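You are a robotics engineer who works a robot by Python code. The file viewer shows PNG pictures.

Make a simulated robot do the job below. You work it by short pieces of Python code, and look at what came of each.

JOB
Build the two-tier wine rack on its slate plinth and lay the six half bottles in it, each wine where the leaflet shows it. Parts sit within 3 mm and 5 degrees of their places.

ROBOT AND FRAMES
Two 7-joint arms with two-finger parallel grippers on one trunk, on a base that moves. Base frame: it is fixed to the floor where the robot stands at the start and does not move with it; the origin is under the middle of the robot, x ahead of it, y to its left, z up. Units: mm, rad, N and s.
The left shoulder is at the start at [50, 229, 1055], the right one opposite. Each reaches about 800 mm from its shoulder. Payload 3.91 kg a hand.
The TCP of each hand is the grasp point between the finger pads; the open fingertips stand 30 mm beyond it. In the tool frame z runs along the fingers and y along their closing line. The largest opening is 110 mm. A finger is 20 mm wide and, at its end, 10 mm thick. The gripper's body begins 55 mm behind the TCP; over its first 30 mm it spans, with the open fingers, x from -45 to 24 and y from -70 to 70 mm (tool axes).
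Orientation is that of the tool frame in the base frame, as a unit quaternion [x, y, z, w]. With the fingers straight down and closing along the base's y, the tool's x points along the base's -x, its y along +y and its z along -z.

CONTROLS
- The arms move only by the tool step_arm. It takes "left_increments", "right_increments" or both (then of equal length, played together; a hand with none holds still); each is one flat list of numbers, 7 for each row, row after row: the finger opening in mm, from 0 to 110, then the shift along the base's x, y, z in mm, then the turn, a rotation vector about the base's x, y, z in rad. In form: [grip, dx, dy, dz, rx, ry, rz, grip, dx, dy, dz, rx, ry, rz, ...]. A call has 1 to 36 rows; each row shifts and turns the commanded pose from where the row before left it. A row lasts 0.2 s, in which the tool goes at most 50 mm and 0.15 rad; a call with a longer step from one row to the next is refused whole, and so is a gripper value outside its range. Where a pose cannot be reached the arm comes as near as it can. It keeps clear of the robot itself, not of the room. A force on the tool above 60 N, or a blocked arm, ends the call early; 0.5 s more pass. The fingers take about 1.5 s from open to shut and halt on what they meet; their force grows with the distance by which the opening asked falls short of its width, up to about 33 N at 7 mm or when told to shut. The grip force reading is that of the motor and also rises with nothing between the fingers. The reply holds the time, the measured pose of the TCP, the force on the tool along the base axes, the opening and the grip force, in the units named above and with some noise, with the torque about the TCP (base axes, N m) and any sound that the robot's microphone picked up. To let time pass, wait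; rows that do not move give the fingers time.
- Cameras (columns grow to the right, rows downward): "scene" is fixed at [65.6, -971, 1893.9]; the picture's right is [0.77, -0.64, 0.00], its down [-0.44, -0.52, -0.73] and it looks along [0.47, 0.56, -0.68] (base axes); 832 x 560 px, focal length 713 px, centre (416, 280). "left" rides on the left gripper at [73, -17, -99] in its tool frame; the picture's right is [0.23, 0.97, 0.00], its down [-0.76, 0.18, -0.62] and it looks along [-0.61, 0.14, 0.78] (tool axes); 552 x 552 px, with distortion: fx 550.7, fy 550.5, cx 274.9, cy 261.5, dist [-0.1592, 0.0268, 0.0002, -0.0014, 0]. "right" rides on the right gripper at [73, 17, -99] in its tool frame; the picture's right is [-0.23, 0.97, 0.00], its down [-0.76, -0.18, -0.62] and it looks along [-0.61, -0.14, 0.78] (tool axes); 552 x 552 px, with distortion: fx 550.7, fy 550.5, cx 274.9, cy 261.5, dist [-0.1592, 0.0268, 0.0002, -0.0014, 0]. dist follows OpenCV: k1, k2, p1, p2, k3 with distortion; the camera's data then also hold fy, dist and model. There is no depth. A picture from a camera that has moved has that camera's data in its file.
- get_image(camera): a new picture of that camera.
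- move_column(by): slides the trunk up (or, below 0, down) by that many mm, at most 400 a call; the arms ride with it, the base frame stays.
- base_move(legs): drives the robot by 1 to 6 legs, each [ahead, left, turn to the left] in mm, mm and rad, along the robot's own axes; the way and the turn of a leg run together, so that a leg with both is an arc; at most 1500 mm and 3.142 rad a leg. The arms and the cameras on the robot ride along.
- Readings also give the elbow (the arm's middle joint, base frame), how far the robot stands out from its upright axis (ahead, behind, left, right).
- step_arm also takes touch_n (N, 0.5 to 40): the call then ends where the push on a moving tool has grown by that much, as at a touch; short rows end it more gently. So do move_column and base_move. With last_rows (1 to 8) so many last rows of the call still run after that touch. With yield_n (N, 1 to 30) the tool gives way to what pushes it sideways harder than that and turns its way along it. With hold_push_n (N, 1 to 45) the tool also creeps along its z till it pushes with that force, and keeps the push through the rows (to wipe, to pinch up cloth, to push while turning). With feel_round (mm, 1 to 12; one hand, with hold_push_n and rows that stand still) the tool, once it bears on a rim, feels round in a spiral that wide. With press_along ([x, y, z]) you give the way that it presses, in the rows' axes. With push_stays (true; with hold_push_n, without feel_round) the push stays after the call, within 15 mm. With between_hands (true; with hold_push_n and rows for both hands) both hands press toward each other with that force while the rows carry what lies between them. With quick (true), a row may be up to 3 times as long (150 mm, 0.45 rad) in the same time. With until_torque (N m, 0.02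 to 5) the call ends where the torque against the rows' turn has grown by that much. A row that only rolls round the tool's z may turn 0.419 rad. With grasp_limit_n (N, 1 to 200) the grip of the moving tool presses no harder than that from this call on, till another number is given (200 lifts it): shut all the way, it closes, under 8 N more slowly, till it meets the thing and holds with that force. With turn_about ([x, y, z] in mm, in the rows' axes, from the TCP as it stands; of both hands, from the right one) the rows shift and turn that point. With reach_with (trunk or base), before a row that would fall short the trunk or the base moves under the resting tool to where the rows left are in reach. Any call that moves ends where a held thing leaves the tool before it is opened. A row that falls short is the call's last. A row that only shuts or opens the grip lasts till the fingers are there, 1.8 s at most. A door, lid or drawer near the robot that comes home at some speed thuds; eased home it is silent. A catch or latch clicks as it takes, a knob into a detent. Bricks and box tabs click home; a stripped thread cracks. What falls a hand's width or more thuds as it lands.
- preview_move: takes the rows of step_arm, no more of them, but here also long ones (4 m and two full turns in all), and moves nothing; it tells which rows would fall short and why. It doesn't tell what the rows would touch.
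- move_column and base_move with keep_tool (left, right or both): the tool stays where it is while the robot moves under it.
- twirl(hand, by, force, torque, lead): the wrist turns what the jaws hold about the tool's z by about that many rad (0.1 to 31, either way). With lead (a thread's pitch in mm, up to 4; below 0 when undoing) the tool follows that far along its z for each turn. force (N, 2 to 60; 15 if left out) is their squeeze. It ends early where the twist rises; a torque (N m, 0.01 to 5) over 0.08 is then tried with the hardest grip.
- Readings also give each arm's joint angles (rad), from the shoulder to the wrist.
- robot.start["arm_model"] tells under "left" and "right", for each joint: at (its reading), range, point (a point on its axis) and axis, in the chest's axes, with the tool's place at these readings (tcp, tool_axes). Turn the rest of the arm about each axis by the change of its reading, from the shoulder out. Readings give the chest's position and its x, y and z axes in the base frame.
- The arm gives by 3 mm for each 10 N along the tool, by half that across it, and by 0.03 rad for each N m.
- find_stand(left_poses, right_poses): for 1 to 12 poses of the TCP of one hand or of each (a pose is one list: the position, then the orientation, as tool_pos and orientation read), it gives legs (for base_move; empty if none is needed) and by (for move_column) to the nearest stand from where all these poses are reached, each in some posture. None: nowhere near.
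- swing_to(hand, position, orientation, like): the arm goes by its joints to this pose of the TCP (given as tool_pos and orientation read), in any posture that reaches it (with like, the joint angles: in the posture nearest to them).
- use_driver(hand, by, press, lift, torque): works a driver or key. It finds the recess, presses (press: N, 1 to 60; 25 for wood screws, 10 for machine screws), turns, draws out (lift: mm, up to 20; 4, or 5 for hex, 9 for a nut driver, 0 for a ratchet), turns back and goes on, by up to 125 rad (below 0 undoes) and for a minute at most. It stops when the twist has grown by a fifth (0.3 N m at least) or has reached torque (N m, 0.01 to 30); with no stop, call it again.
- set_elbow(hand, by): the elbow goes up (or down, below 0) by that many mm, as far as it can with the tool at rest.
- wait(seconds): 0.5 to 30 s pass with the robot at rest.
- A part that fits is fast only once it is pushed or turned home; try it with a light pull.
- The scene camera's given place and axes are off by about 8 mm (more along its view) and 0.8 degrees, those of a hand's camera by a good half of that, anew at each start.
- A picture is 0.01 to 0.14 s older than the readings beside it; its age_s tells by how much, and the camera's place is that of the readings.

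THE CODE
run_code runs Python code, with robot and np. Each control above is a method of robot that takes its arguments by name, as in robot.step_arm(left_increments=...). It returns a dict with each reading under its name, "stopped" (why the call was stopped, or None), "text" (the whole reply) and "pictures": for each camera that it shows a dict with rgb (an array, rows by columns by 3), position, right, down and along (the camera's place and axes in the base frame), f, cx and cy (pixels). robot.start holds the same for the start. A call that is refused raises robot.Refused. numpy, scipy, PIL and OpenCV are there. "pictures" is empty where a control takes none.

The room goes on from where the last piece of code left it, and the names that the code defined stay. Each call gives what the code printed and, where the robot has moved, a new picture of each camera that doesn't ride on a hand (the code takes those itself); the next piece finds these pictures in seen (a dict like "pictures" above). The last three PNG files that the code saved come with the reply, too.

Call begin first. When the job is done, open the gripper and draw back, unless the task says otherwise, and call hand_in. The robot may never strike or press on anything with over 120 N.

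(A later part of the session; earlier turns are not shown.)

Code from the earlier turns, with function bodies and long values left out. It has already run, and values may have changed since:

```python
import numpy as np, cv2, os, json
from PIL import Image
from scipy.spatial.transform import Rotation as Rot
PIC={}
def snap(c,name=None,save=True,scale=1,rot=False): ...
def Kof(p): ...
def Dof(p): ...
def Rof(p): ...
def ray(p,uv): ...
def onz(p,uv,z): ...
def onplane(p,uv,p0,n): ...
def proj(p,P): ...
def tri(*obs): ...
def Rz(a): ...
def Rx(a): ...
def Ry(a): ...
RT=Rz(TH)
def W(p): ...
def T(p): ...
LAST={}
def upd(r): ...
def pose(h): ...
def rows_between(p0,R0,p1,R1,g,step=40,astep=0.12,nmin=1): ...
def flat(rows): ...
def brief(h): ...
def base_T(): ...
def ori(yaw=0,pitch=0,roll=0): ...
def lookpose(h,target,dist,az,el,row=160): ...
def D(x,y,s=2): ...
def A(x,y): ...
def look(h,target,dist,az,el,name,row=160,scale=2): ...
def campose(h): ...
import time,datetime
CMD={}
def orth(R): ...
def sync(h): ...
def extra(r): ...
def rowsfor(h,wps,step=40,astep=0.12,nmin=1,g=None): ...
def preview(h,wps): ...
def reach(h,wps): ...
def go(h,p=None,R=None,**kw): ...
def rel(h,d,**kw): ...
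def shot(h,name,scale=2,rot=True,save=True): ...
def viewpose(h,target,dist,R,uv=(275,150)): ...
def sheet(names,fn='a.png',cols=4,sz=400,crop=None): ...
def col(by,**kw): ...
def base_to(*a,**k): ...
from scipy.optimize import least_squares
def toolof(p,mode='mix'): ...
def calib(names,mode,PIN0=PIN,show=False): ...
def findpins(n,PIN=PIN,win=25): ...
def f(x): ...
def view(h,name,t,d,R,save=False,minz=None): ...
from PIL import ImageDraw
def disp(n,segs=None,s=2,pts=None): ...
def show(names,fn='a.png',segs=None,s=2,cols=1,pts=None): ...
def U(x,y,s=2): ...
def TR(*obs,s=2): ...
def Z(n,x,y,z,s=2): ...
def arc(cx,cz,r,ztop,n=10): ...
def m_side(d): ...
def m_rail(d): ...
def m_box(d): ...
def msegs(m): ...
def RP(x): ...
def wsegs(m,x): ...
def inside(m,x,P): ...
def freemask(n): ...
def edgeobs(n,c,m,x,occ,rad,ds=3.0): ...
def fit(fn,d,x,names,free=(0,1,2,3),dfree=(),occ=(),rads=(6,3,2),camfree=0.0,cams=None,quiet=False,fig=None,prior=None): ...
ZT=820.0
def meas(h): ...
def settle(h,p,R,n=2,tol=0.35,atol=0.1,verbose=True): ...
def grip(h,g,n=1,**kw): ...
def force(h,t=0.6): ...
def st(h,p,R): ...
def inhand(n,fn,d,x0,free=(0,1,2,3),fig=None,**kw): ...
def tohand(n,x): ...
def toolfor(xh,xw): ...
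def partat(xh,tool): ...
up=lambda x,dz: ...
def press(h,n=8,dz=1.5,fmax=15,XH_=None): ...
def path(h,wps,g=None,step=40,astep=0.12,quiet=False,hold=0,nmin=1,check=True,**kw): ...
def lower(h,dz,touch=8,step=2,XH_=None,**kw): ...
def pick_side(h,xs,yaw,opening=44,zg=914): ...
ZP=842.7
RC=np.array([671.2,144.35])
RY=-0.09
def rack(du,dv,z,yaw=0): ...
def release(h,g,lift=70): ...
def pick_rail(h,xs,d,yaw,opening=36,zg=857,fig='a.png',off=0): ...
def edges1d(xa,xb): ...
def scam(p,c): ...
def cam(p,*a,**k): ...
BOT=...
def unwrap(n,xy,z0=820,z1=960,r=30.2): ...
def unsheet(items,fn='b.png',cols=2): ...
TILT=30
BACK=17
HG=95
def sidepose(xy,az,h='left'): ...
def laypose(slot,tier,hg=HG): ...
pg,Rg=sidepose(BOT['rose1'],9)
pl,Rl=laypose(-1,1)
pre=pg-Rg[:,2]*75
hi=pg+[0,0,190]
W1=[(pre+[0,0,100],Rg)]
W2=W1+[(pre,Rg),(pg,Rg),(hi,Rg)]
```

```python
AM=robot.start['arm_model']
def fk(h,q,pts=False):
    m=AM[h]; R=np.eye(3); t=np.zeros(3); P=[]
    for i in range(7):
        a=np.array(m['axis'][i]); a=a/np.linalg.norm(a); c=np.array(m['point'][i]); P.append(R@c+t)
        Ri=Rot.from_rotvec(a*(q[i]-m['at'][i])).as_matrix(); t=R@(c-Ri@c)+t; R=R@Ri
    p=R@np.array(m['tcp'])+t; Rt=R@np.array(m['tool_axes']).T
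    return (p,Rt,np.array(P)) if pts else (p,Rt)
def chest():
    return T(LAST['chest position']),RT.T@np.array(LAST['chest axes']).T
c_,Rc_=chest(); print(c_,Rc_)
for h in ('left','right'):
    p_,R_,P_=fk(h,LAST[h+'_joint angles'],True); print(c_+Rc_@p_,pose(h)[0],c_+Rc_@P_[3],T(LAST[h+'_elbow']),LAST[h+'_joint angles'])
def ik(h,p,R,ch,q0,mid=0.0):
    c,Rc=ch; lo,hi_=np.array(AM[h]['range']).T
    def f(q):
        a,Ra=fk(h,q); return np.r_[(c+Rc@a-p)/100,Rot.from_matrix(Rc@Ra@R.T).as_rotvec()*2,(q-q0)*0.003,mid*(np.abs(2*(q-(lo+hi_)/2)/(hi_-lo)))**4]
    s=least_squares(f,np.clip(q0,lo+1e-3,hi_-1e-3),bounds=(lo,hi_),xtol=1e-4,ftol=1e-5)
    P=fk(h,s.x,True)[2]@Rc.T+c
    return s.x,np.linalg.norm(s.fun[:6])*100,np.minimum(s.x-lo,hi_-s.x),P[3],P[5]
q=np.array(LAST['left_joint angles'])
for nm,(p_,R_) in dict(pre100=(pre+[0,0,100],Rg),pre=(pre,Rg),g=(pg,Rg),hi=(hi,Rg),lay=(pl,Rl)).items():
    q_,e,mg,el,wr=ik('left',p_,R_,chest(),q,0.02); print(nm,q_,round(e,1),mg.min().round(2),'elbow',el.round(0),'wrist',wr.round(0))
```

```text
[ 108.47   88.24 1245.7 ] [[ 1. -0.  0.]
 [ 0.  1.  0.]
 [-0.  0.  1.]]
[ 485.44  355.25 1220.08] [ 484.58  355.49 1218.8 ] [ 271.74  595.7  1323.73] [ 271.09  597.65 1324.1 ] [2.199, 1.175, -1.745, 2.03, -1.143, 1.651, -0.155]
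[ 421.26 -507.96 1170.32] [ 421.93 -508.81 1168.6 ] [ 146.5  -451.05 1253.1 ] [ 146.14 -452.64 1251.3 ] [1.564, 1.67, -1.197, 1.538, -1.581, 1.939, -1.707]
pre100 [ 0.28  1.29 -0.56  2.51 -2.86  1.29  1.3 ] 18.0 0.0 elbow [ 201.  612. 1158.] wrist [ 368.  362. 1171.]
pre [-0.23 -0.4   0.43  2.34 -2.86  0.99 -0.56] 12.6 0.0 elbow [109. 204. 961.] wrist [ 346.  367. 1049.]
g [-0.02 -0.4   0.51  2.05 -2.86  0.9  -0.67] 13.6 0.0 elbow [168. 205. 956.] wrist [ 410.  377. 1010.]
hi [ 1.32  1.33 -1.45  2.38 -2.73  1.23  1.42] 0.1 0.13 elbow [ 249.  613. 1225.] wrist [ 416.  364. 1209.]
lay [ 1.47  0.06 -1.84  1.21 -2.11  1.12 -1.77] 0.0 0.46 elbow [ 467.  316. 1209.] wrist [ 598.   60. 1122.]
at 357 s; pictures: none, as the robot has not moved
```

```python
def scan(h,poses,stands,q0):
    for st_ in stands:
        ch=(np.array(st_[:3],float),Rz(np.radians(st_[3])) if len(st_)>3 else np.eye(3)); out=[]; q=np.array(q0)
        for p_,R_ in poses:
            q,e,mg,el,wr=ik(h,p_,R_,ch,q,0.02); out.append(f"{'X' if e>1 else ''}{mg.min():.2f}(j{mg.argmin()+1}) el{el.round(-1).astype(int).tolist()}")
        print(st_,' '.join(out))
t0=time.time()
def midR(Ra,Rb,f=0.5): return Rot.from_rotvec(Rot.from_matrix(Rb@Ra.T).as_rotvec()*f).as_matrix()@Ra
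Rmid=ori(95,0)@np.eye(3)
poses=[(pre,Rg),(pg,Rg),(hi,Rg),(np.array([640,250,1130]),midR(Rg,Rl)),(pl+[0,0,120],Rl),(pl,Rl)]
scan('left',poses,[(u,v,z) for u in (60,110) for v in (0,90) for z in (950,1020,1100)],LAST['left_joint angles']); print(time.time()-t0)
```

```text
(60, 0, 950) 0.24(j4) el[140, 540, 960] 0.43(j4) el[180, 530, 950] 0.59(j6) el[220, 510, 1030] 0.39(j6) el[310, 370, 1140] X0.00(j4) el[380, 160, 1090] X0.00(j7) el[400, 150, 1040]
(60, 0, 1020) 0.17(j4) el[120, 540, 1020] 0.38(j5) el[170, 530, 1010] 0.60(j4) el[210, 520, 1060] 0.42(j6) el[320, 400, 1180] X0.00(j4) el[390, 150, 1130] X0.00(j7) el[410, 150, 1070]
(60, 0, 1100) 0.16(j5) el[120, 540, 1100] 0.14(j5) el[160, 520, 1000] 0.47(j4) el[190, 530, 1090] 0.39(j7) el[330, 420, 1210] X0.00(j4) el[400, 160, 1200] X0.00(j7) el[410, 160, 1130]
(60, 90, 950) 0.14(j4) el[210, 610, 990] 0.33(j4) el[240, 600, 980] 0.54(j6) el[250, 570, 1060] 0.38(j6) el[320, 390, 1160] X0.00(j4) el[370, 210, 1090] X0.00(j7) el[390, 210, 1030]
(60, 90, 1020) 0.07(j4) el[200, 610, 1030] 0.28(j5) el[230, 600, 1020] 0.51(j4) el[250, 590, 1100] 0.37(j7) el[340, 420, 1200] X0.00(j4) el[380, 210, 1130] X0.00(j7) el[400, 210, 1070]
(60, 90, 1100) 0.08(j4) el[200, 610, 1080] 0.01(j5) el[230, 600, 1060] 0.37(j4) el[240, 600, 1140] 0.23(j7) el[360, 440, 1230] X0.00(j7) el[390, 210, 1190] X0.00(j7) el[400, 210, 1130]
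(110, 0, 950) 0.09(j4) el[140, 540, 950] 0.26(j4) el[180, 540, 960] 0.50(j6) el[250, 520, 1010] 0.33(j6) el[330, 390, 1150] X0.00(j4) el[420, 150, 1100] X0.00(j7) el[440, 150, 1050]
(110, 0, 1020) 0.02(j4) el[120, 540, 1020] 0.23(j4) el[170, 540, 1020] 0.44(j4) el[220, 530, 1050] 0.37(j6) el[340, 420, 1190] X0.00(j7) el[430, 150, 1140] X0.00(j7) el[450, 150, 1080]
(110, 0, 1100) 0.02(j4) el[120, 540, 1100] 0.02(j5) el[180, 540, 1090] 0.30(j4) el[190, 540, 1110] 0.29(j7) el[360, 440, 1220] X0.00(j7) el[440, 150, 1210] X0.00(j7) el[460, 150, 1140]
(110, 90, 950) X0.00(j4) el[230, 620, 980] 0.15(j4) el[260, 610, 970] 0.45(j6) el[280, 580, 1060] 0.35(j6) el[350, 420, 1180] X0.00(j7) el[410, 200, 1100] X0.00(j7) el[430, 200, 1040]
(110, 90, 1020) X0.00(j4) el[250, 610, 970] 0.12(j4) el[250, 610, 1000] 0.35(j4) el[270, 600, 1090] 0.26(j7) el[360, 440, 1220] X0.00(j4) el[420, 200, 1140] X0.00(j7) el[440, 200, 1070]
(110, 90, 1100) X0.00(j4) el[220, 600, 990] X0.00(j5) el[250, 610, 1060] 0.20(j4) el[260, 610, 1130] 0.11(j7) el[390, 460, 1250] X0.00(j7) el[440, 200, 1180] X0.00(j7) el[450, 200, 1110]
5.123812198638916
at 357 s; pictures: none, as the robot has not moved
```

```python
poses=[(pre,Rg),(pg,Rg),(hi,Rg),(np.array([620,300,1130]),ori(150,-25)),(np.array([640,250,1130]),ori(90,0)),(pl+[0,0,120],Rl),(pl,Rl)]
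scan('left',poses,[(u,v,z) for u in (60,90) for v in (-30,30) for z in (1000,1050)],LAST['left_joint angles'])
pl2,Rl2=laypose(1,1); pg2,Rg2=sidepose((740,415),0)
poses=[(pg2-Rg2[:,2]*75,Rg2),(pg2,Rg2),(pg2+[0,0,190],Rg2),(np.array([680,300,1130]),ori(150,-25)),(np.array([640,250,1130]),ori(90,0)),(pl2+[0,0,120],Rl),(pl2,Rl)]
scan('left',poses,[(u,v,z) for u in (150,200) for v in (30,100) for z in (1050,1120)],LAST['left_joint angles'])
```

```text
(60, -30, 1000) 0.24(j4) el[100, 510, 1000] 0.45(j4) el[150, 510, 1000] 0.69(j6) el[200, 490, 1040] 0.35(j6) el[300, 400, 1150] X0.00(j6) el[370, 230, 1170] 0.56(j6) el[380, 240, 1150] 0.69(j6) el[390, 280, 1090]
(60, -30, 1050) 0.22(j4) el[90, 510, 1050] 0.33(j5) el[150, 510, 1040] 0.59(j4) el[190, 500, 1070] 0.42(j6) el[290, 420, 1170] 0.09(j6) el[360, 280, 1210] 0.61(j6) el[380, 260, 1180] 0.75(j6) el[400, 290, 1120]
(60, 30, 1000) 0.14(j4) el[150, 570, 1010] 0.36(j4) el[190, 560, 990] 0.60(j4) el[220, 540, 1060] 0.39(j6) el[310, 440, 1160] X0.00(j6) el[370, 260, 1170] 0.43(j2) el[380, 250, 1150] 0.56(j2) el[400, 290, 1100]
(60, 30, 1050) 0.12(j4) el[140, 570, 1050] 0.24(j5) el[190, 560, 1020] 0.50(j4) el[210, 550, 1090] 0.46(j6) el[310, 460, 1180] 0.11(j6) el[370, 320, 1210] 0.50(j2) el[390, 270, 1180] 0.58(j2) el[410, 300, 1120]
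(90, -30, 1000) 0.15(j4) el[100, 510, 1000] 0.35(j4) el[150, 510, 1000] 0.60(j4) el[210, 500, 1030] 0.34(j6) el[310, 420, 1140] 0.02(j6) el[370, 280, 1190] 0.55(j6) el[400, 270, 1160] 0.68(j6) el[420, 300, 1100]
(90, -30, 1050) 0.13(j4) el[90, 510, 1050] 0.30(j5) el[150, 510, 1050] 0.49(j4) el[190, 500, 1070] 0.41(j6) el[300, 440, 1160] 0.15(j6) el[360, 320, 1220] 0.61(j6) el[400, 280, 1190] 0.72(j6) el[420, 300, 1120]
(90, 30, 1000) 0.04(j4) el[150, 570, 1000] 0.25(j4) el[190, 560, 990] 0.51(j4) el[240, 550, 1050] 0.38(j6) el[320, 460, 1150] 0.04(j6) el[380, 320, 1190] 0.52(j2) el[400, 280, 1160] 0.62(j2) el[430, 310, 1110]
(90, 30, 1050) 0.02(j4) el[140, 570, 1050] 0.22(j5) el[190, 560, 1030] 0.40(j4) el[220, 560, 1080] 0.45(j6) el[320, 480, 1170] 0.17(j6) el[370, 360, 1230] 0.57(j2) el[410, 290, 1190] 0.64(j2) el[440, 310, 1130]
(150, 30, 1050) 0.40(j4) el[240, 570, 1050] 0.46(j5) el[290, 550, 1010] 0.77(j4) el[320, 540, 1080] 0.45(j6) el[380, 480, 1170] 0.21(j6) el[400, 410, 1240] 0.56(j6) el[410, 450, 1180] 0.69(j4) el[420, 470, 1110]
(150, 30, 1120) 0.26(j5) el[240, 570, 1100] 0.31(j5) el[280, 530, 990] 0.68(j4) el[310, 550, 1100] 0.54(j6) el[380, 500, 1200] 0.31(j6) el[410, 430, 1270] 0.65(j6) el[410, 470, 1210] 0.66(j4) el[420, 470, 1140]
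(150, 100, 1050) 0.30(j4) el[280, 630, 1040] 0.31(j5) el[330, 610, 1010] 0.68(j4) el[350, 600, 1100] 0.49(j6) el[400, 520, 1190] 0.24(j6) el[410, 430, 1250] 0.58(j6) el[430, 480, 1190] 0.68(j6) el[450, 490, 1130]
(150, 100, 1120) 0.18(j5) el[270, 610, 1020] 0.13(j5) el[310, 580, 980] 0.59(j4) el[340, 600, 1120] 0.58(j6) el[410, 540, 1210] 0.35(j6) el[430, 460, 1280] 0.65(j6) el[440, 490, 1230] 0.71(j4) el[460, 490, 1160]
(200, 30, 1050) 0.23(j4) el[240, 570, 1050] 0.42(j5) el[300, 560, 1030] 0.59(j4) el[340, 560, 1070] 0.42(j6) el[400, 510, 1160] 0.20(j6) el[420, 440, 1240] 0.53(j6) el[430, 470, 1180] 0.49(j4) el[450, 490, 1110]
(200, 30, 1120) 0.18(j5) el[250, 570, 1120] 0.30(j5) el[290, 520, 960] 0.50(j4) el[330, 560, 1090] 0.50(j6) el[400, 520, 1190] 0.30(j6) el[430, 460, 1270] 0.54(j4) el[440, 480, 1210] 0.46(j4) el[450, 490, 1140]
(200, 100, 1050) 0.12(j4) el[290, 640, 1050] 0.28(j5) el[340, 620, 1000] 0.50(j4) el[370, 610, 1090] 0.47(j6) el[430, 550, 1180] 0.25(j6) el[440, 470, 1250] 0.55(j6) el[460, 500, 1200] 0.54(j4) el[490, 510, 1140]
(200, 100, 1120) 0.15(j4) el[270, 580, 940] 0.10(j5) el[320, 560, 930] 0.40(j4) el[360, 620, 1100] 0.55(j6) el[430, 560, 1210] 0.36(j6) el[460, 490, 1290] 0.59(j4) el[480, 510, 1240] 0.51(j4) el[500, 510, 1160]
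at 357 s; pictures: none, as the robot has not moved
```

```python
base_to(75,-20,0)
col(1050-LAST['chest position'][2])
brief('left');brief('right')
go('left',pre+[-10,0,30],Rg,g=78)
go('left',pre,Rg); print(LAST['left_joint angles'],T(LAST['left_elbow']))
shot('left','k1',save=False)
def m_bottle_segs(base,axis):
    axis=np.array(axis,float); axis/=np.linalg.norm(axis); a=np.cross(axis,[0.1,1,0.2]); a/=np.linalg.norm(a); b=np.cross(axis,a); S_=[]
    for z_,r in [(0,27),(3,30),(45,30),(115,30),(145,30),(195,14),(229,14.7),(240,14.7)]:
        an=np.linspace(0,2*np.pi,25); P=np.array(base)+axis*z_+r*(np.outer(np.cos(an),a)+np.outer(np.sin(an),b)); S_+=list(zip(P[:-1],P[1:]))
    return np.array(S_)
show('k1',segs=m_bottle_segs([*BOT['rose1'],ZT],[0,0,1]))
```

```text
base [ 73.81 -18.31  -0.  ] None [443.0, 295.0, 572.0, 642.0]
chest [69.2, -38.8, 1052.7] [-270.0, 233.0] None
left p=[ 453.97  248.21 1026.1 ] z=[0.089, -0.15, -0.985] y=[-0.866, -0.5, -0.002] F=[0.26 0.91 0.5 ] open=109.7 gf=0.0 stop=None
right p=[ 388.38 -615.26  974.9 ] z=[-0.004, 0.001, -1.0] y=[1.0, 0.003, -0.004] F=[ 0.1   0.03 -0.4 ] open=109.8 gf=0.1 stop=None
left p=[502.26 380.2  991.  ] z=[0.854, 0.138, -0.502] y=[0.159, -0.987, -0.001] F=[ 0.35 -0.52  0.8 ] open=77.6 gf=0.0 stop=None
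   err [-2.45  0.76 -0.  ] [0.05 0.15 0.13]
left p=[512.24 379.05 960.2 ] z=[0.857, 0.134, -0.498] y=[0.155, -0.988, 0.001] F=[-0.44 -0.64  0.3 ] open=77.6 gf=0.0 stop=None
   err [-2.47 -0.38 -0.8 ] [-0.03 -0.13 -0.08]
[2.051, 1.735, -1.998, 2.374, -2.442, 0.99, 1.047] [ 100.54  520.73 1029.2 ]
at 366 s; pictures: scene, a.png
```

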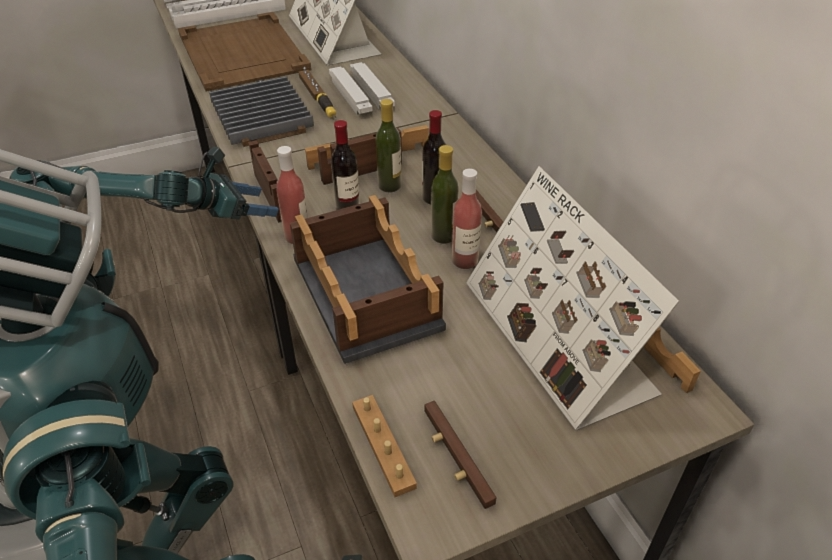

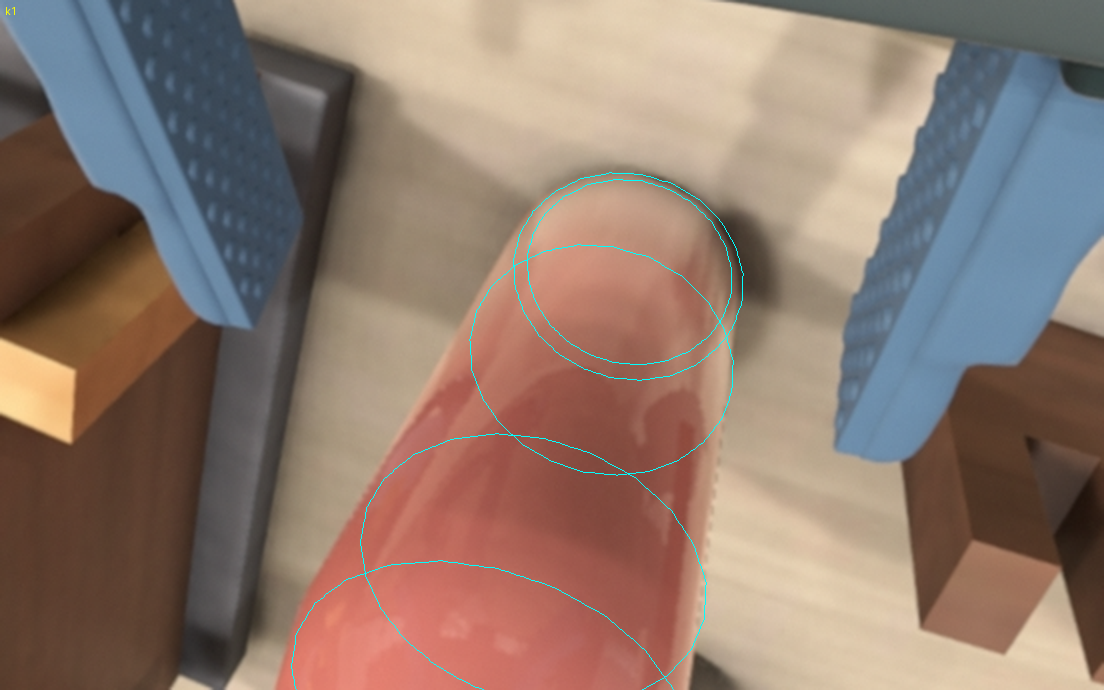

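```python
def side_grab(h,xy,pg,Rg):
    r=go(h,CMD[h][0]+Rg[:,2]*75,Rg,step=6,touch_n=4,quiet=True); assert not r['stopped']
    settle(h,pg,Rg,n=1); shot(h,'k2',save=False)
    grip(h,0); shot(h,'k3',save=False); t,Rt=toolof(PIC['k3']); t2,_=toolof(PIC['k2']); t=(t+t2)/2
    base=Rt.T@(np.array([xy[0],xy[1],ZT])-t); ax=Rt.T@np.array([0,0,1.]); base[1]=0; ax[1]=0
    rel(h,[0,0,25],step=5,quiet=True); F,M=force(h,1.0); print('F',F,'M',M,'com ahead mm',np.cross([0,0,1],M)*-1000/abs(F[2])); shot(h,'k4',save=False)
    t,Rt=toolof(PIC['k4']); show(['k4'],segs=m_bottle_segs(t+Rt@base,Rt@ax)); print(base,ax)
    return base,ax
BH=side_grab('left',BOT['rose1'],pg,Rg)
```

```text
settled left [578.02 389.09 924.33] err [-0.84 -0.5   0.83] [-0.06  0.05  0.18]
left p=[578.17 388.76 925.1 ] z=[0.855, 0.135, -0.5] y=[0.156, -0.988, -0.001] F=[ 0.2  -1.09  0.1 ] open=59.6 gf=32.8 stop=None
F [-0.14  0.02 -6.95] M [0.02 0.11 0.  ] com ahead mm [15.8  -3.03 -0.  ]
[-82.57   0.    65.81] [ 0.87  0.   -0.5 ]
at 373 s; pictures: scene, a.png
```

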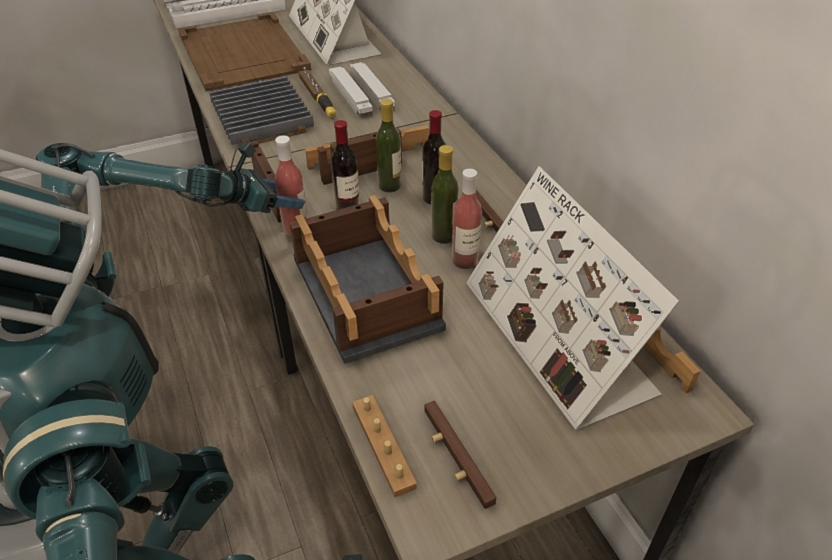

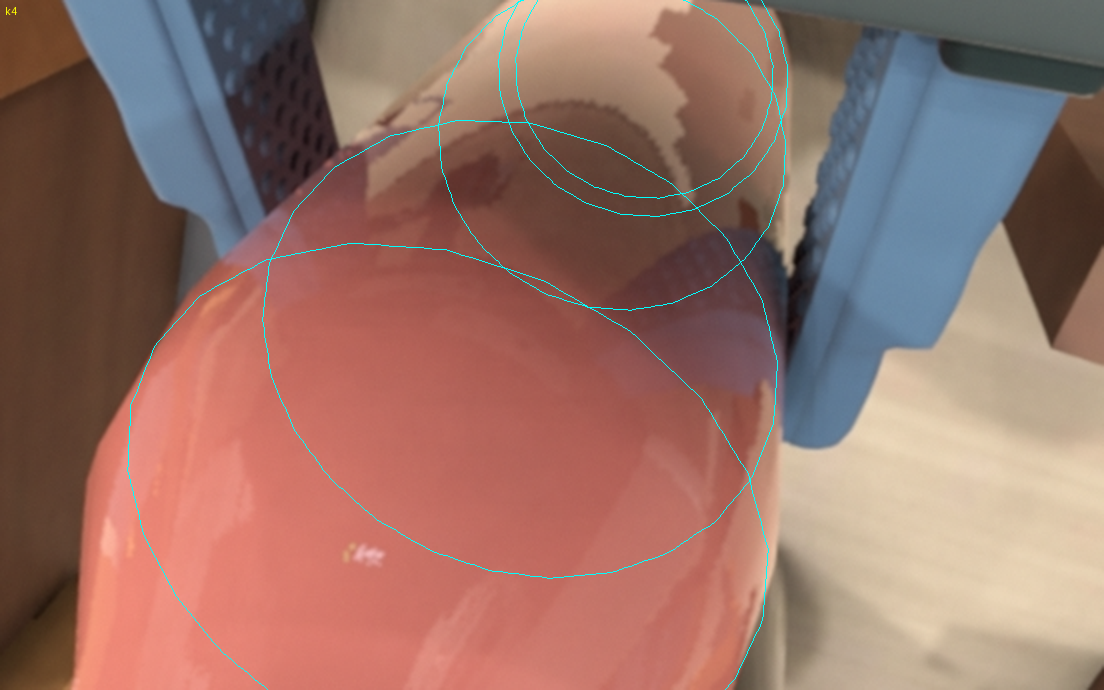

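```python
OBST={'rack':('box',(561,781,-24,312,820,943)),'side3':('box',(566,588,462,682,820,920)),'side4':('box',(716,936,564,591,820,920)),'railA':('box',(702,1038,619,662,820,878)),
'dowels':('box',(540,581,-327,-126,820,865)),'cap1':('box',(640,690,-406,-186,820,843)),'table':('box',(513,1190,-450,2000,700,820)),'wall':('box',(1205,1400,-2000,2000,0,3000)),'leaflet':('leaf',None)}
STAND={k:v for k,v in BOT.items() if k!='rose1'}
def sdist(P):
    out={}
    for k,(t,b) in OBST.items():
        if t=='box':
            lo=np.array(b[0::2]);hi_=np.array(b[1::2]); d=np.maximum(np.maximum(lo-P,P-hi_),0); out[k]=np.linalg.norm(d,axis=1)
        else:
            a=np.array([890.,820]);b_=np.array([1040.,1085]); q=P[:,[0,2]]; s=np.clip((q-a)@(b_-a)/((b_-a)@(b_-a)),0,1); d1=np.linalg.norm(q-a-np.outer(s,b_-a),axis=1)
            out[k]=np.hypot(d1,np.maximum(np.maximum(-338-P[:,1],P[:,1]-100),0))
    for k,xy in STAND.items():
        r=np.hypot(P[:,0]-xy[0],P[:,1]-xy[1]); out[k]=np.minimum(np.hypot(np.maximum(r-30,0),np.maximum(P[:,2]-985,0)),np.hypot(np.maximum(r-15,0),np.maximum(P[:,2]-1060,0)))
    return out
def toolspheres(h,g):
    S_=[(x,y,z,15) for x in (-30,9) for y in (-55,-20,20,55) for z in (-70,-95)]+[(0,0,-130,48),(0,0,-190,55),(78,17 if h=='right' else -17,-112,28),(45,0,-135,15)]
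    S_+=[(0,s*(g/2+6),z,10) for s in (-1,1) for z in (20,0,-20,-40)]
    return np.array(S_,float)
def bottlespheres(BH):
    b,a=BH; return np.array([[*(b+a*z),r] for z,r in [(20,35),(50,30),(85,30),(120,30),(150,30),(185,18),(210,15),(228,18)]])
def clear(h,wps,held=None,arm=True,ch=None,q0=None,start=None,skip=()):
    p,R=start or CMD[h]; best={}; SP=toolspheres(h,LAST[h+'_opening']); q=np.array(LAST[h+'_joint angles'] if q0 is None else q0); ch=ch or chest(); mgm=9
    def note(part,P,r):
        for k,d in sdist(P).items():
            if k in skip: continue
            v=(d-r).min()
            if v<best.get((part,k),1e9): best[(part,k)]=v
    for q1,R1 in wps:
        q1=np.array(q1,float); n=int(max(1,np.linalg.norm(q1-p)/25,np.linalg.norm(Rot.from_matrix(R1@R.T).as_rotvec())/0.15))
        for i in range(1,n+1):
            t=p+(q1-p)*i/n; Rt=midR(R,R1,i/n); note('hand',SP[:,:3]@Rt.T+t,SP[:,3])
            if held is not None: note('held',held[:,:3]@Rt.T+t,held[:,3])
            if arm and (i%3==0 or i==n):
                q,e,mg,el,wr=ik(h,t,Rt,ch,q,0.02); mgm=min(mgm,mg.min() if e<1 else -1); note('arm',np.linspace(el,wr,7),55)
        p,R=q1,R1
    print('clearance',[(k,int(v)) for k,v in sorted(best.items(),key=lambda kv:kv[1])[:5]],'joint margin',round(mgm,2)); return min(best.values())
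def laytool(BH,slot,tier,dz=0):
    b,a=BH; R=ori(RY,TILT); want=Rz(np.radians(RY))@np.array([-1.,0,0]); cur=R@a
    R=Rot.from_rotvec(np.cross(cur,want)).as_matrix()@R
    return rack(125,85*slot,ZP+100*tier+dz)[:3]-R@b,R
pl,Rl=laytool(BH,-1,1)
wps=[(hi,Rg),((620,300,1110),ori(150,-25)),((650,200,1090),ori(90,0)),((680,100,1080),ori(35,20)),(pl+[0,0,90],Rl)]
clear('left',wps,bottlespheres(BH),skip=('table',)); print(reach('left',wps))
```

```text
clearance [(('held', 'side3'), 35), (('hand', 'rack'), 40), (('held', 'rack'), 44), (('hand', 'side3'), 48), (('held', 'red1'), 86)] joint margin 0.22
True
at 373 s; pictures: scene
```

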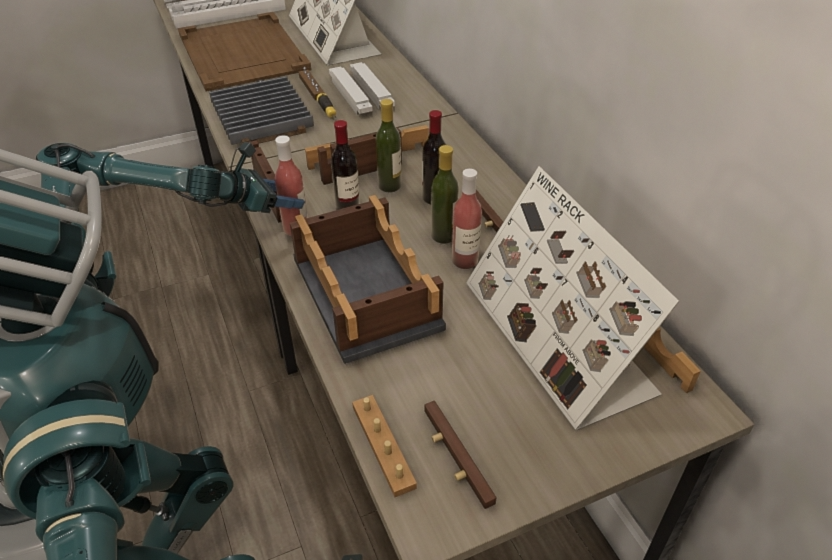

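```python
path('left',wps,step=20,astep=0.07)
go('left',pl+[0,0,45],Rl,step=15,quiet=True); settle('left',pl+[0,0,45],Rl,n=2)
F,M=force('left',1.5); print(F,M,'com ahead',np.cross([0,0,1],M)*-1000/abs(F[2]),T(LAST['left_elbow']))
shot('left','k5',save=False); t,Rt=toolof(PIC['k5']); segs=m_bottle_segs(t+Rt@BH[0],Rt@BH[1]); show('k5',segs=segs)
def scenecrop(segs=None,box=(250,150,490,380),s=5,fn='b.png'):
    p=snap('scene','sc',save=False); im=Image.fromarray(p['rgb']).crop(box); im=im.resize((im.width*s,im.height*s),Image.LANCZOS); d=ImageDraw.Draw(im)
    if segs is not None:
        c=cam('sc')
        for a,b in segs:
            uv=(proj(c,[a,b])-box[:2]+.5)*s-.5; d.line([tuple(q) for q in uv],fill=(0,255,255))
    im.save(fn)
scenecrop(segs)
```

```text
left p=[ 690.33   59.21 1044.1 ] z=[0.498, -0.003, -0.867] y=[-0.001, 1.0, -0.004] F=[ 0.84 -0.39 -7.3 ] open=59.6 gf=32.9 stop=None
   err [-1.31 -0.1  -4.26] [-0.23  0.16  0.14]
settled left [ 691.65   60.   1003.79] err [0.01 0.68 0.43] [ 0.03 -0.02 -0.13]
[ 0.   -0.08 -6.48] [0.01 0.09 0.01] com ahead [13.14 -1.12 -0.  ] [ 405.    292.71 1159.1 ]
at 391 s; pictures: scene, a.png, b.png
```

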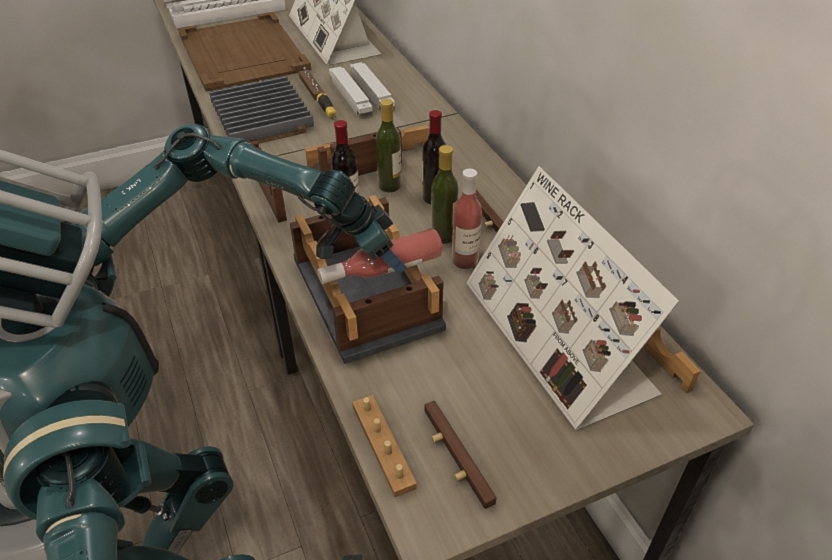

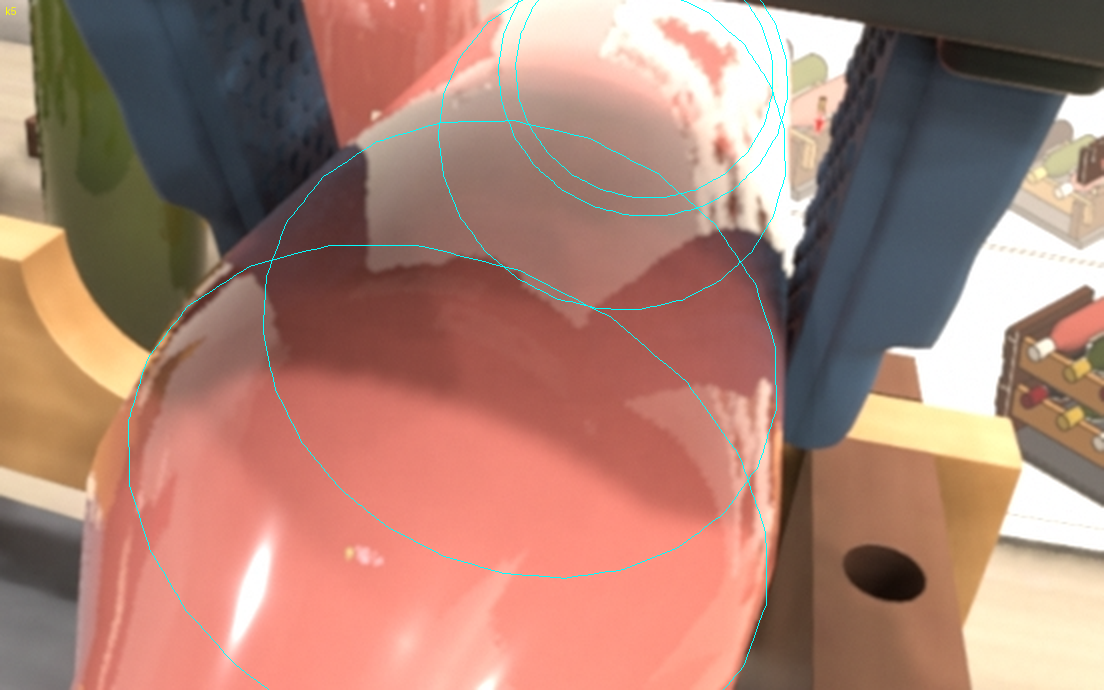

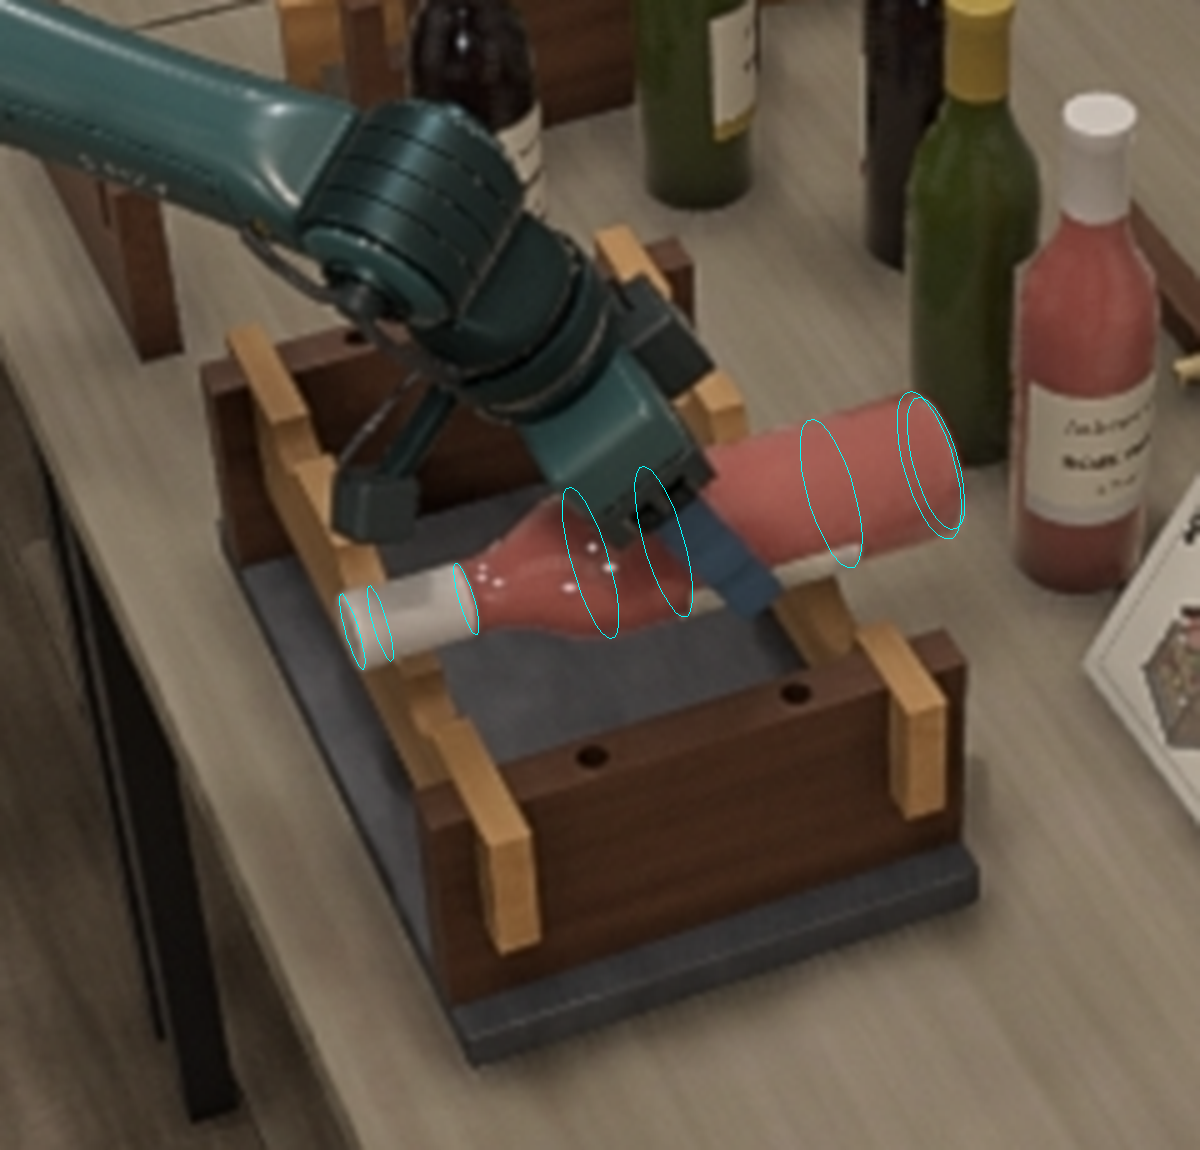

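```python
def bott(h):
    t,Rt=meas(h); b=t+Rt@BH[0]; return b-[*RC,0],(Rt@BH[1]).round(3).tolist()
def lay_lower(h,dz=50):
    r=rel(h,[0,0,-dz],step=2,touch_n=6,check=False,quiet=True); print((r['stopped'] or 'none')[:30],bott(h),T(r[h+'_contact_force']))
    for i in range(8):
        r=rel(h,[0,0,-1],quiet=True,check=False,hold=2); F=T(r[h+'_mean force']); print('F',F,'M',T(r[h+'_moment']),bott(h))
        if F[2]>0.5: break
lay_lower('left')
```

```text
stopped in row 25 (left hand): (array([123.97, -85.2 , 944.18]), [-1.0, 0.003, -0.0]) [ 0.01 -1.87 -2.9 ]
F [-1.11 -0.5  -3.7 ] M [-0.02  0.2   0.06] (array([123.97, -85.19, 944.19]), [-1.0, 0.003, -0.0])
F [-0.58 -0.59 -1.17] M [-0.    0.2   0.03] (array([123.97, -85.18, 944.2 ]), [-1.0, 0.003, -0.0])
F [ 1.17 -0.22  2.55] M [-0.01  0.09  0.12] (array([123.99, -85.18, 944.13]), [-1.0, 0.003, -0.0])
at 399 s; pictures: scene
```

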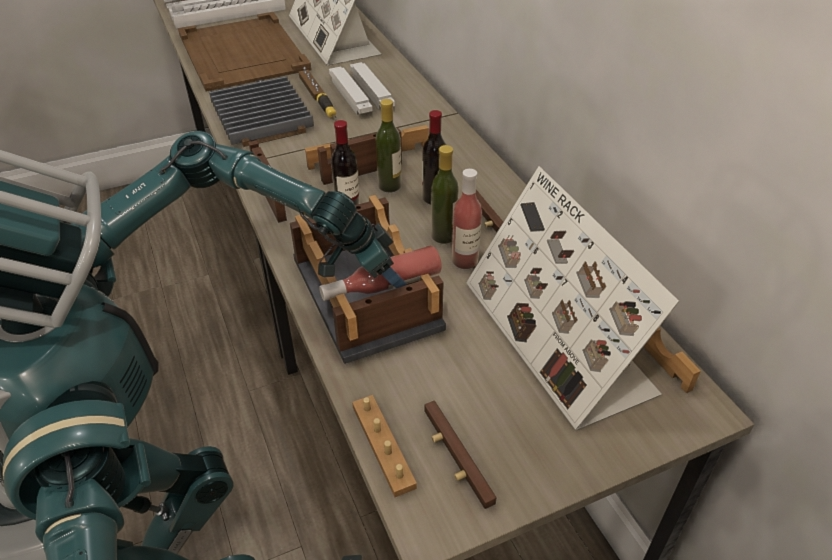

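```python
def lay_release(h):
    grip(h,65,n=3); sync(h)
    r=rel(h,[-5,0,28],step=4,touch_n=5,quiet=True); print(r['stopped'])
    assert not r['stopped']
    grip(h,76); r=rel(h,[-20,0,70],step=15,quiet=True); brief(h)
lay_release('left')
def laysegs(slot,tier,du=125): return m_bottle_segs(rack(du,85*slot,ZP+100*tier+0.5)[:3],[-1,0,0])
shot('left','k6',save=False); show('k6',segs=laysegs(-1,1)); scenecrop(laysegs(-1,1))
```

```text
left p=[689.2   58.79 959.5 ] z=[0.501, -0.0, -0.866] y=[0.004, 1.0, 0.002] F=[-0.18 -0.47 -0.4 ] open=65.2 gf=0.1 stop=None
None
left p=[686.89  60.01 983.5 ] z=[0.501, -0.0, -0.866] y=[0.004, 1.0, 0.002] F=[-0.36 -0.2   0.3 ] open=76.6 gf=0.2 stop=None
left p=[ 665.72   60.29 1052.4 ] z=[0.501, -0.0, -0.866] y=[0.004, 1.0, 0.002] F=[-0.15  0.17  0.8 ] open=76.6 gf=0.0 stop=None
at 405 s; pictures: scene, a.png, b.png
```

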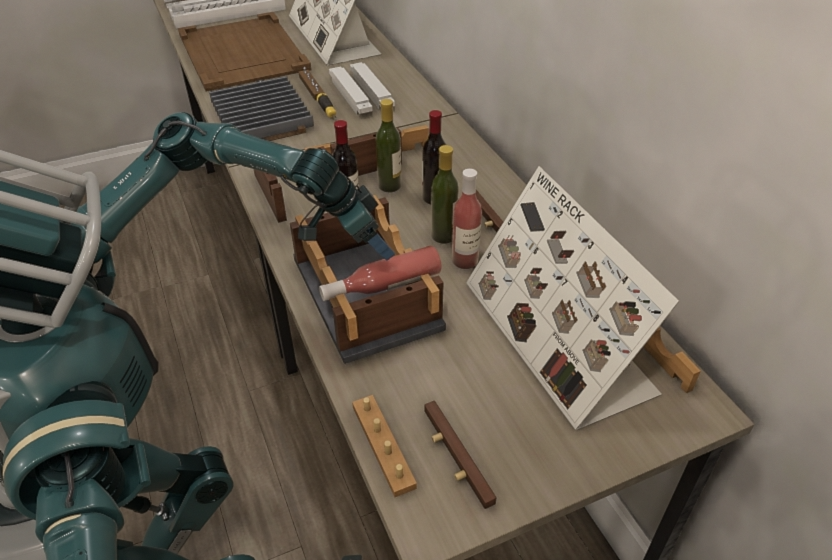

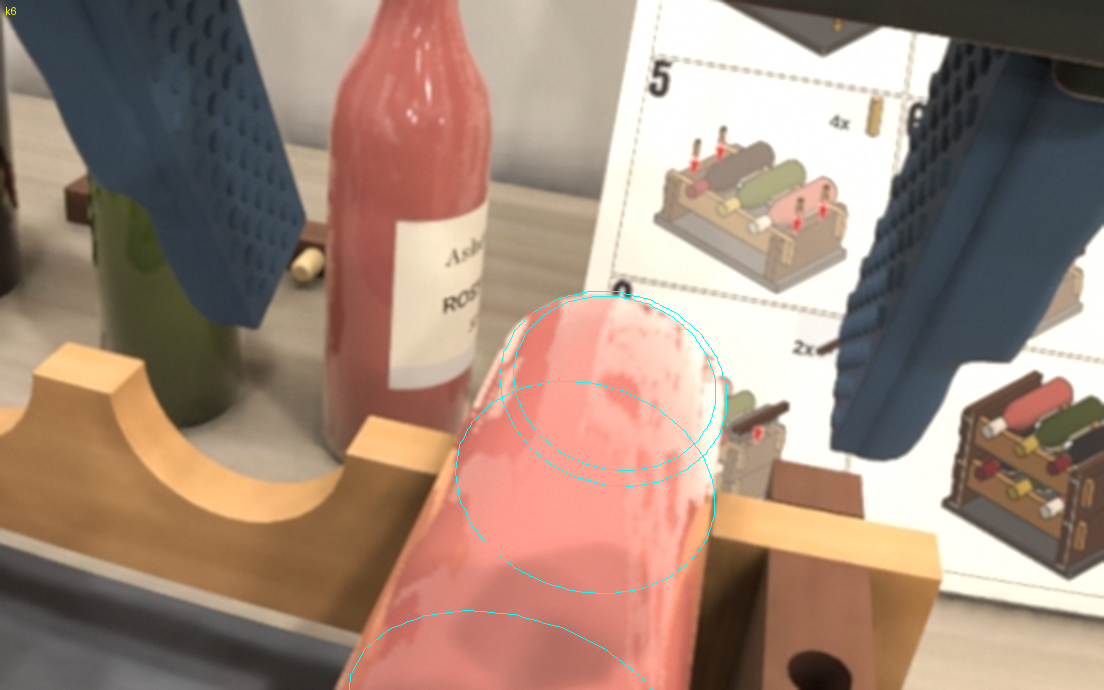

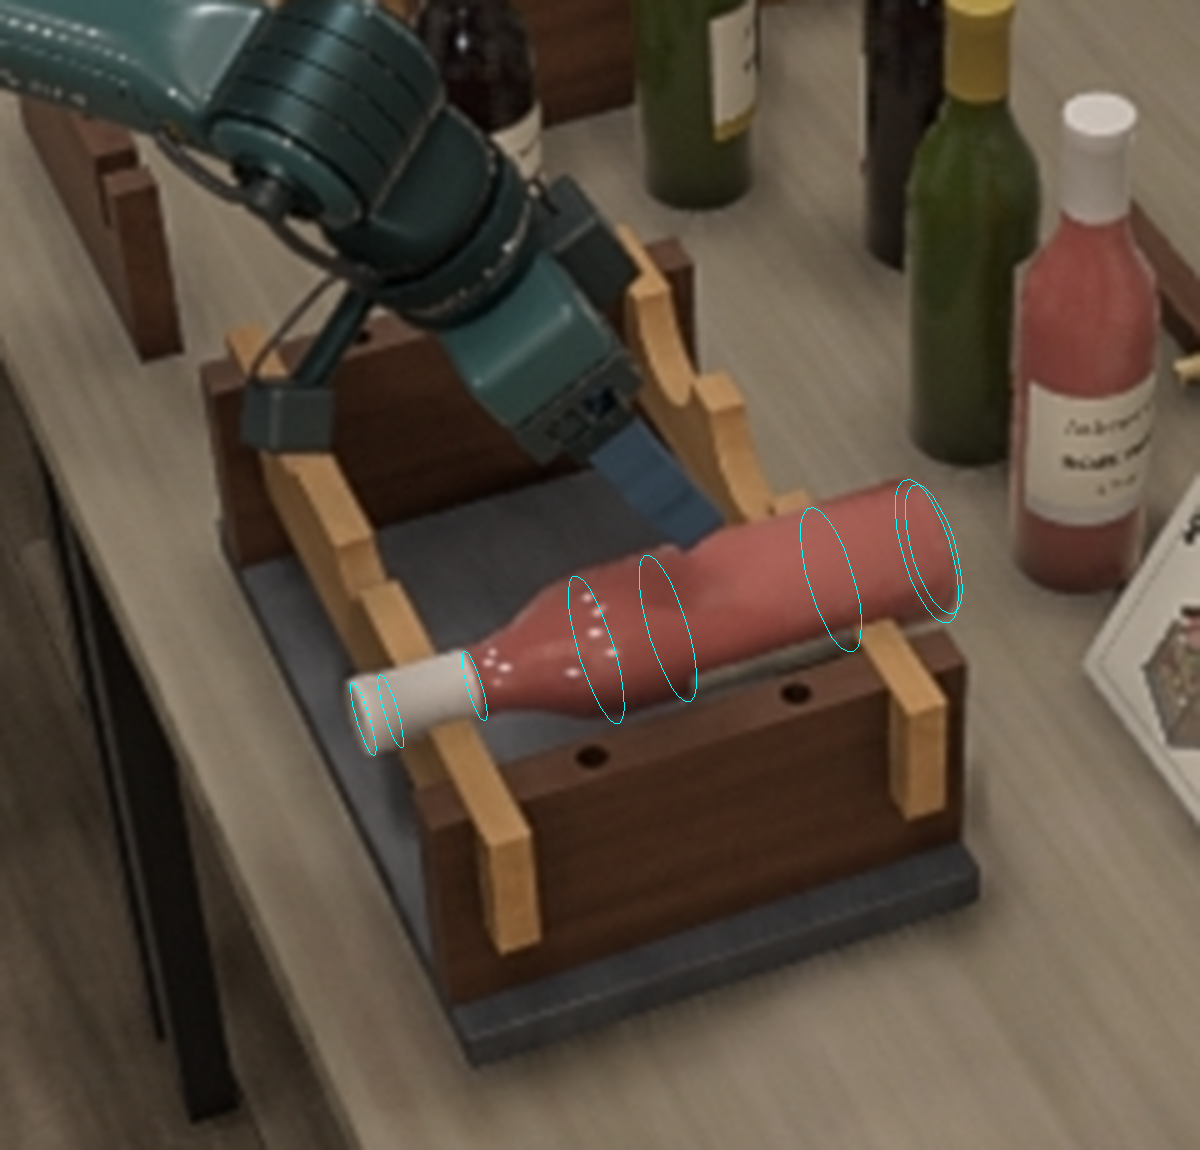

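```python
STG=np.array([770.,415])
def neckpose(xy,az,tilt=25,z=1036):
    R=ori(180+az,-tilt); return np.array([xy[0],xy[1],z])-R[:,2]*8,R
LAB={'red1':-61,'white1':-7,'red2':80,'rose2':-84,'white2':35}
pg2,Rg2=sidepose(STG,0); pl2,Rl2=laypose(1,1)
q0=[1.8,1.0,-1.5,1.7,-1.5,1.3,1.3]
def upp(pr,dz): return (pr[0]+[0,0,dz],pr[1])
poses=[upp(neckpose(BOT['red1'],-20),60),neckpose(STG,41),upp(neckpose(BOT['white1'],0),60),(pg2-Rg2[:,2]*75,Rg2),(pg2,Rg2),(np.array([650,200,1090]),ori(90,0)),(pl2,Rl2)]
scan('left',poses,[(u,v,z) for u in (180,220) for v in (30,100) for z in (1080,1150)],q0)
```

```text
(180, 30, 1080) 0.48(j6) el[390, 520, 1160] 0.47(j6) el[430, 480, 1170] X0.10(j4) el[500, 370, 1180] 0.40(j4) el[270, 570, 1070] 0.39(j5) el[320, 550, 1010] 0.33(j6) el[450, 420, 1240] 0.55(j4) el[440, 480, 1130]
(180, 30, 1150) 0.59(j6) el[380, 530, 1190] 0.55(j6) el[430, 490, 1200] X0.13(j4) el[510, 380, 1210] 0.32(j5) el[260, 490, 950] 0.27(j5) el[310, 490, 950] 0.40(j6) el[460, 430, 1260] 0.54(j4) el[440, 480, 1160]
(180, 100, 1080) 0.51(j6) el[400, 580, 1170] 0.45(j6) el[450, 520, 1180] 0.28(j4) el[500, 440, 1180] 0.29(j5) el[310, 630, 1050] 0.23(j5) el[360, 600, 1000] 0.36(j6) el[470, 440, 1250] 0.60(j4) el[480, 500, 1150]
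(180, 100, 1150) 0.62(j6) el[390, 590, 1200] 0.52(j6) el[460, 530, 1210] 0.62(j4) el[490, 490, 1210] 0.11(j5) el[290, 570, 970] 0.07(j5) el[330, 550, 950] 0.44(j6) el[490, 450, 1270] 0.59(j4) el[490, 500, 1170]
(220, 30, 1080) 0.45(j6) el[390, 540, 1150] 0.43(j6) el[450, 500, 1170] 0.52(j6) el[510, 440, 1170] 0.27(j4) el[270, 570, 1080] 0.36(j5) el[320, 560, 1000] 0.33(j6) el[470, 440, 1240] 0.39(j4) el[460, 500, 1130]
(220, 30, 1150) 0.57(j6) el[380, 550, 1180] 0.51(j6) el[450, 510, 1200] 0.64(j6) el[490, 470, 1200] 0.02(j5) el[280, 570, 1150] 0.25(j5) el[310, 500, 950] 0.40(j6) el[490, 450, 1260] 0.38(j4) el[470, 500, 1160]
(220, 100, 1080) 0.48(j6) el[410, 590, 1160] 0.42(j6) el[470, 540, 1190] 0.54(j6) el[500, 510, 1180] 0.16(j4) el[320, 630, 1060] 0.20(j5) el[360, 610, 990] 0.37(j6) el[500, 460, 1250] 0.44(j4) el[510, 510, 1150]
(220, 100, 1150) 0.59(j6) el[400, 610, 1190] 0.49(j6) el[480, 550, 1220] 0.64(j6) el[490, 540, 1210] 0.10(j5) el[290, 550, 930] 0.05(j5) el[330, 530, 920] 0.45(j6) el[520, 470, 1270] 0.43(j4) el[520, 510, 1180]
at 405 s; pictures: none, as the robot has not moved
```

```python
OBST['rack']=('box',(556,797,-24,312,820,973))
path('left',[((600,200,1130),ori(90,-5)),((560,330,1150),ori(150,-25))],quiet=True)
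col(1080-LAST['chest position'][2]); base_to(215,35,0)
def neck_pre(b,az,h='left',tilt=25):
    p,R=neckpose(BOT[b],az,tilt); go(h,p+[0,0,65],R,g=52,quiet=True); settle(h,p+[0,0,65],R,n=1); shot(h,'n1',save=False)
    show('n1',segs=m_bottle_segs([*BOT[b],ZT],[0,0,1])); return p,R
pn,Rn=neck_pre('red1',-20)
```

```text
chest [68.8, -39.0, 1077.5] [-301.0, 202.0] None
base [216.23  31.18   0.  ] None [531.0, 295.0, 550.0, 642.0]
settled left [ 734.85  444.83 1108.15] err [ 0.63 -0.03 -0.1 ] [ 0.08 -0.08  0.09]
at 415 s; pictures: scene, a.png
```

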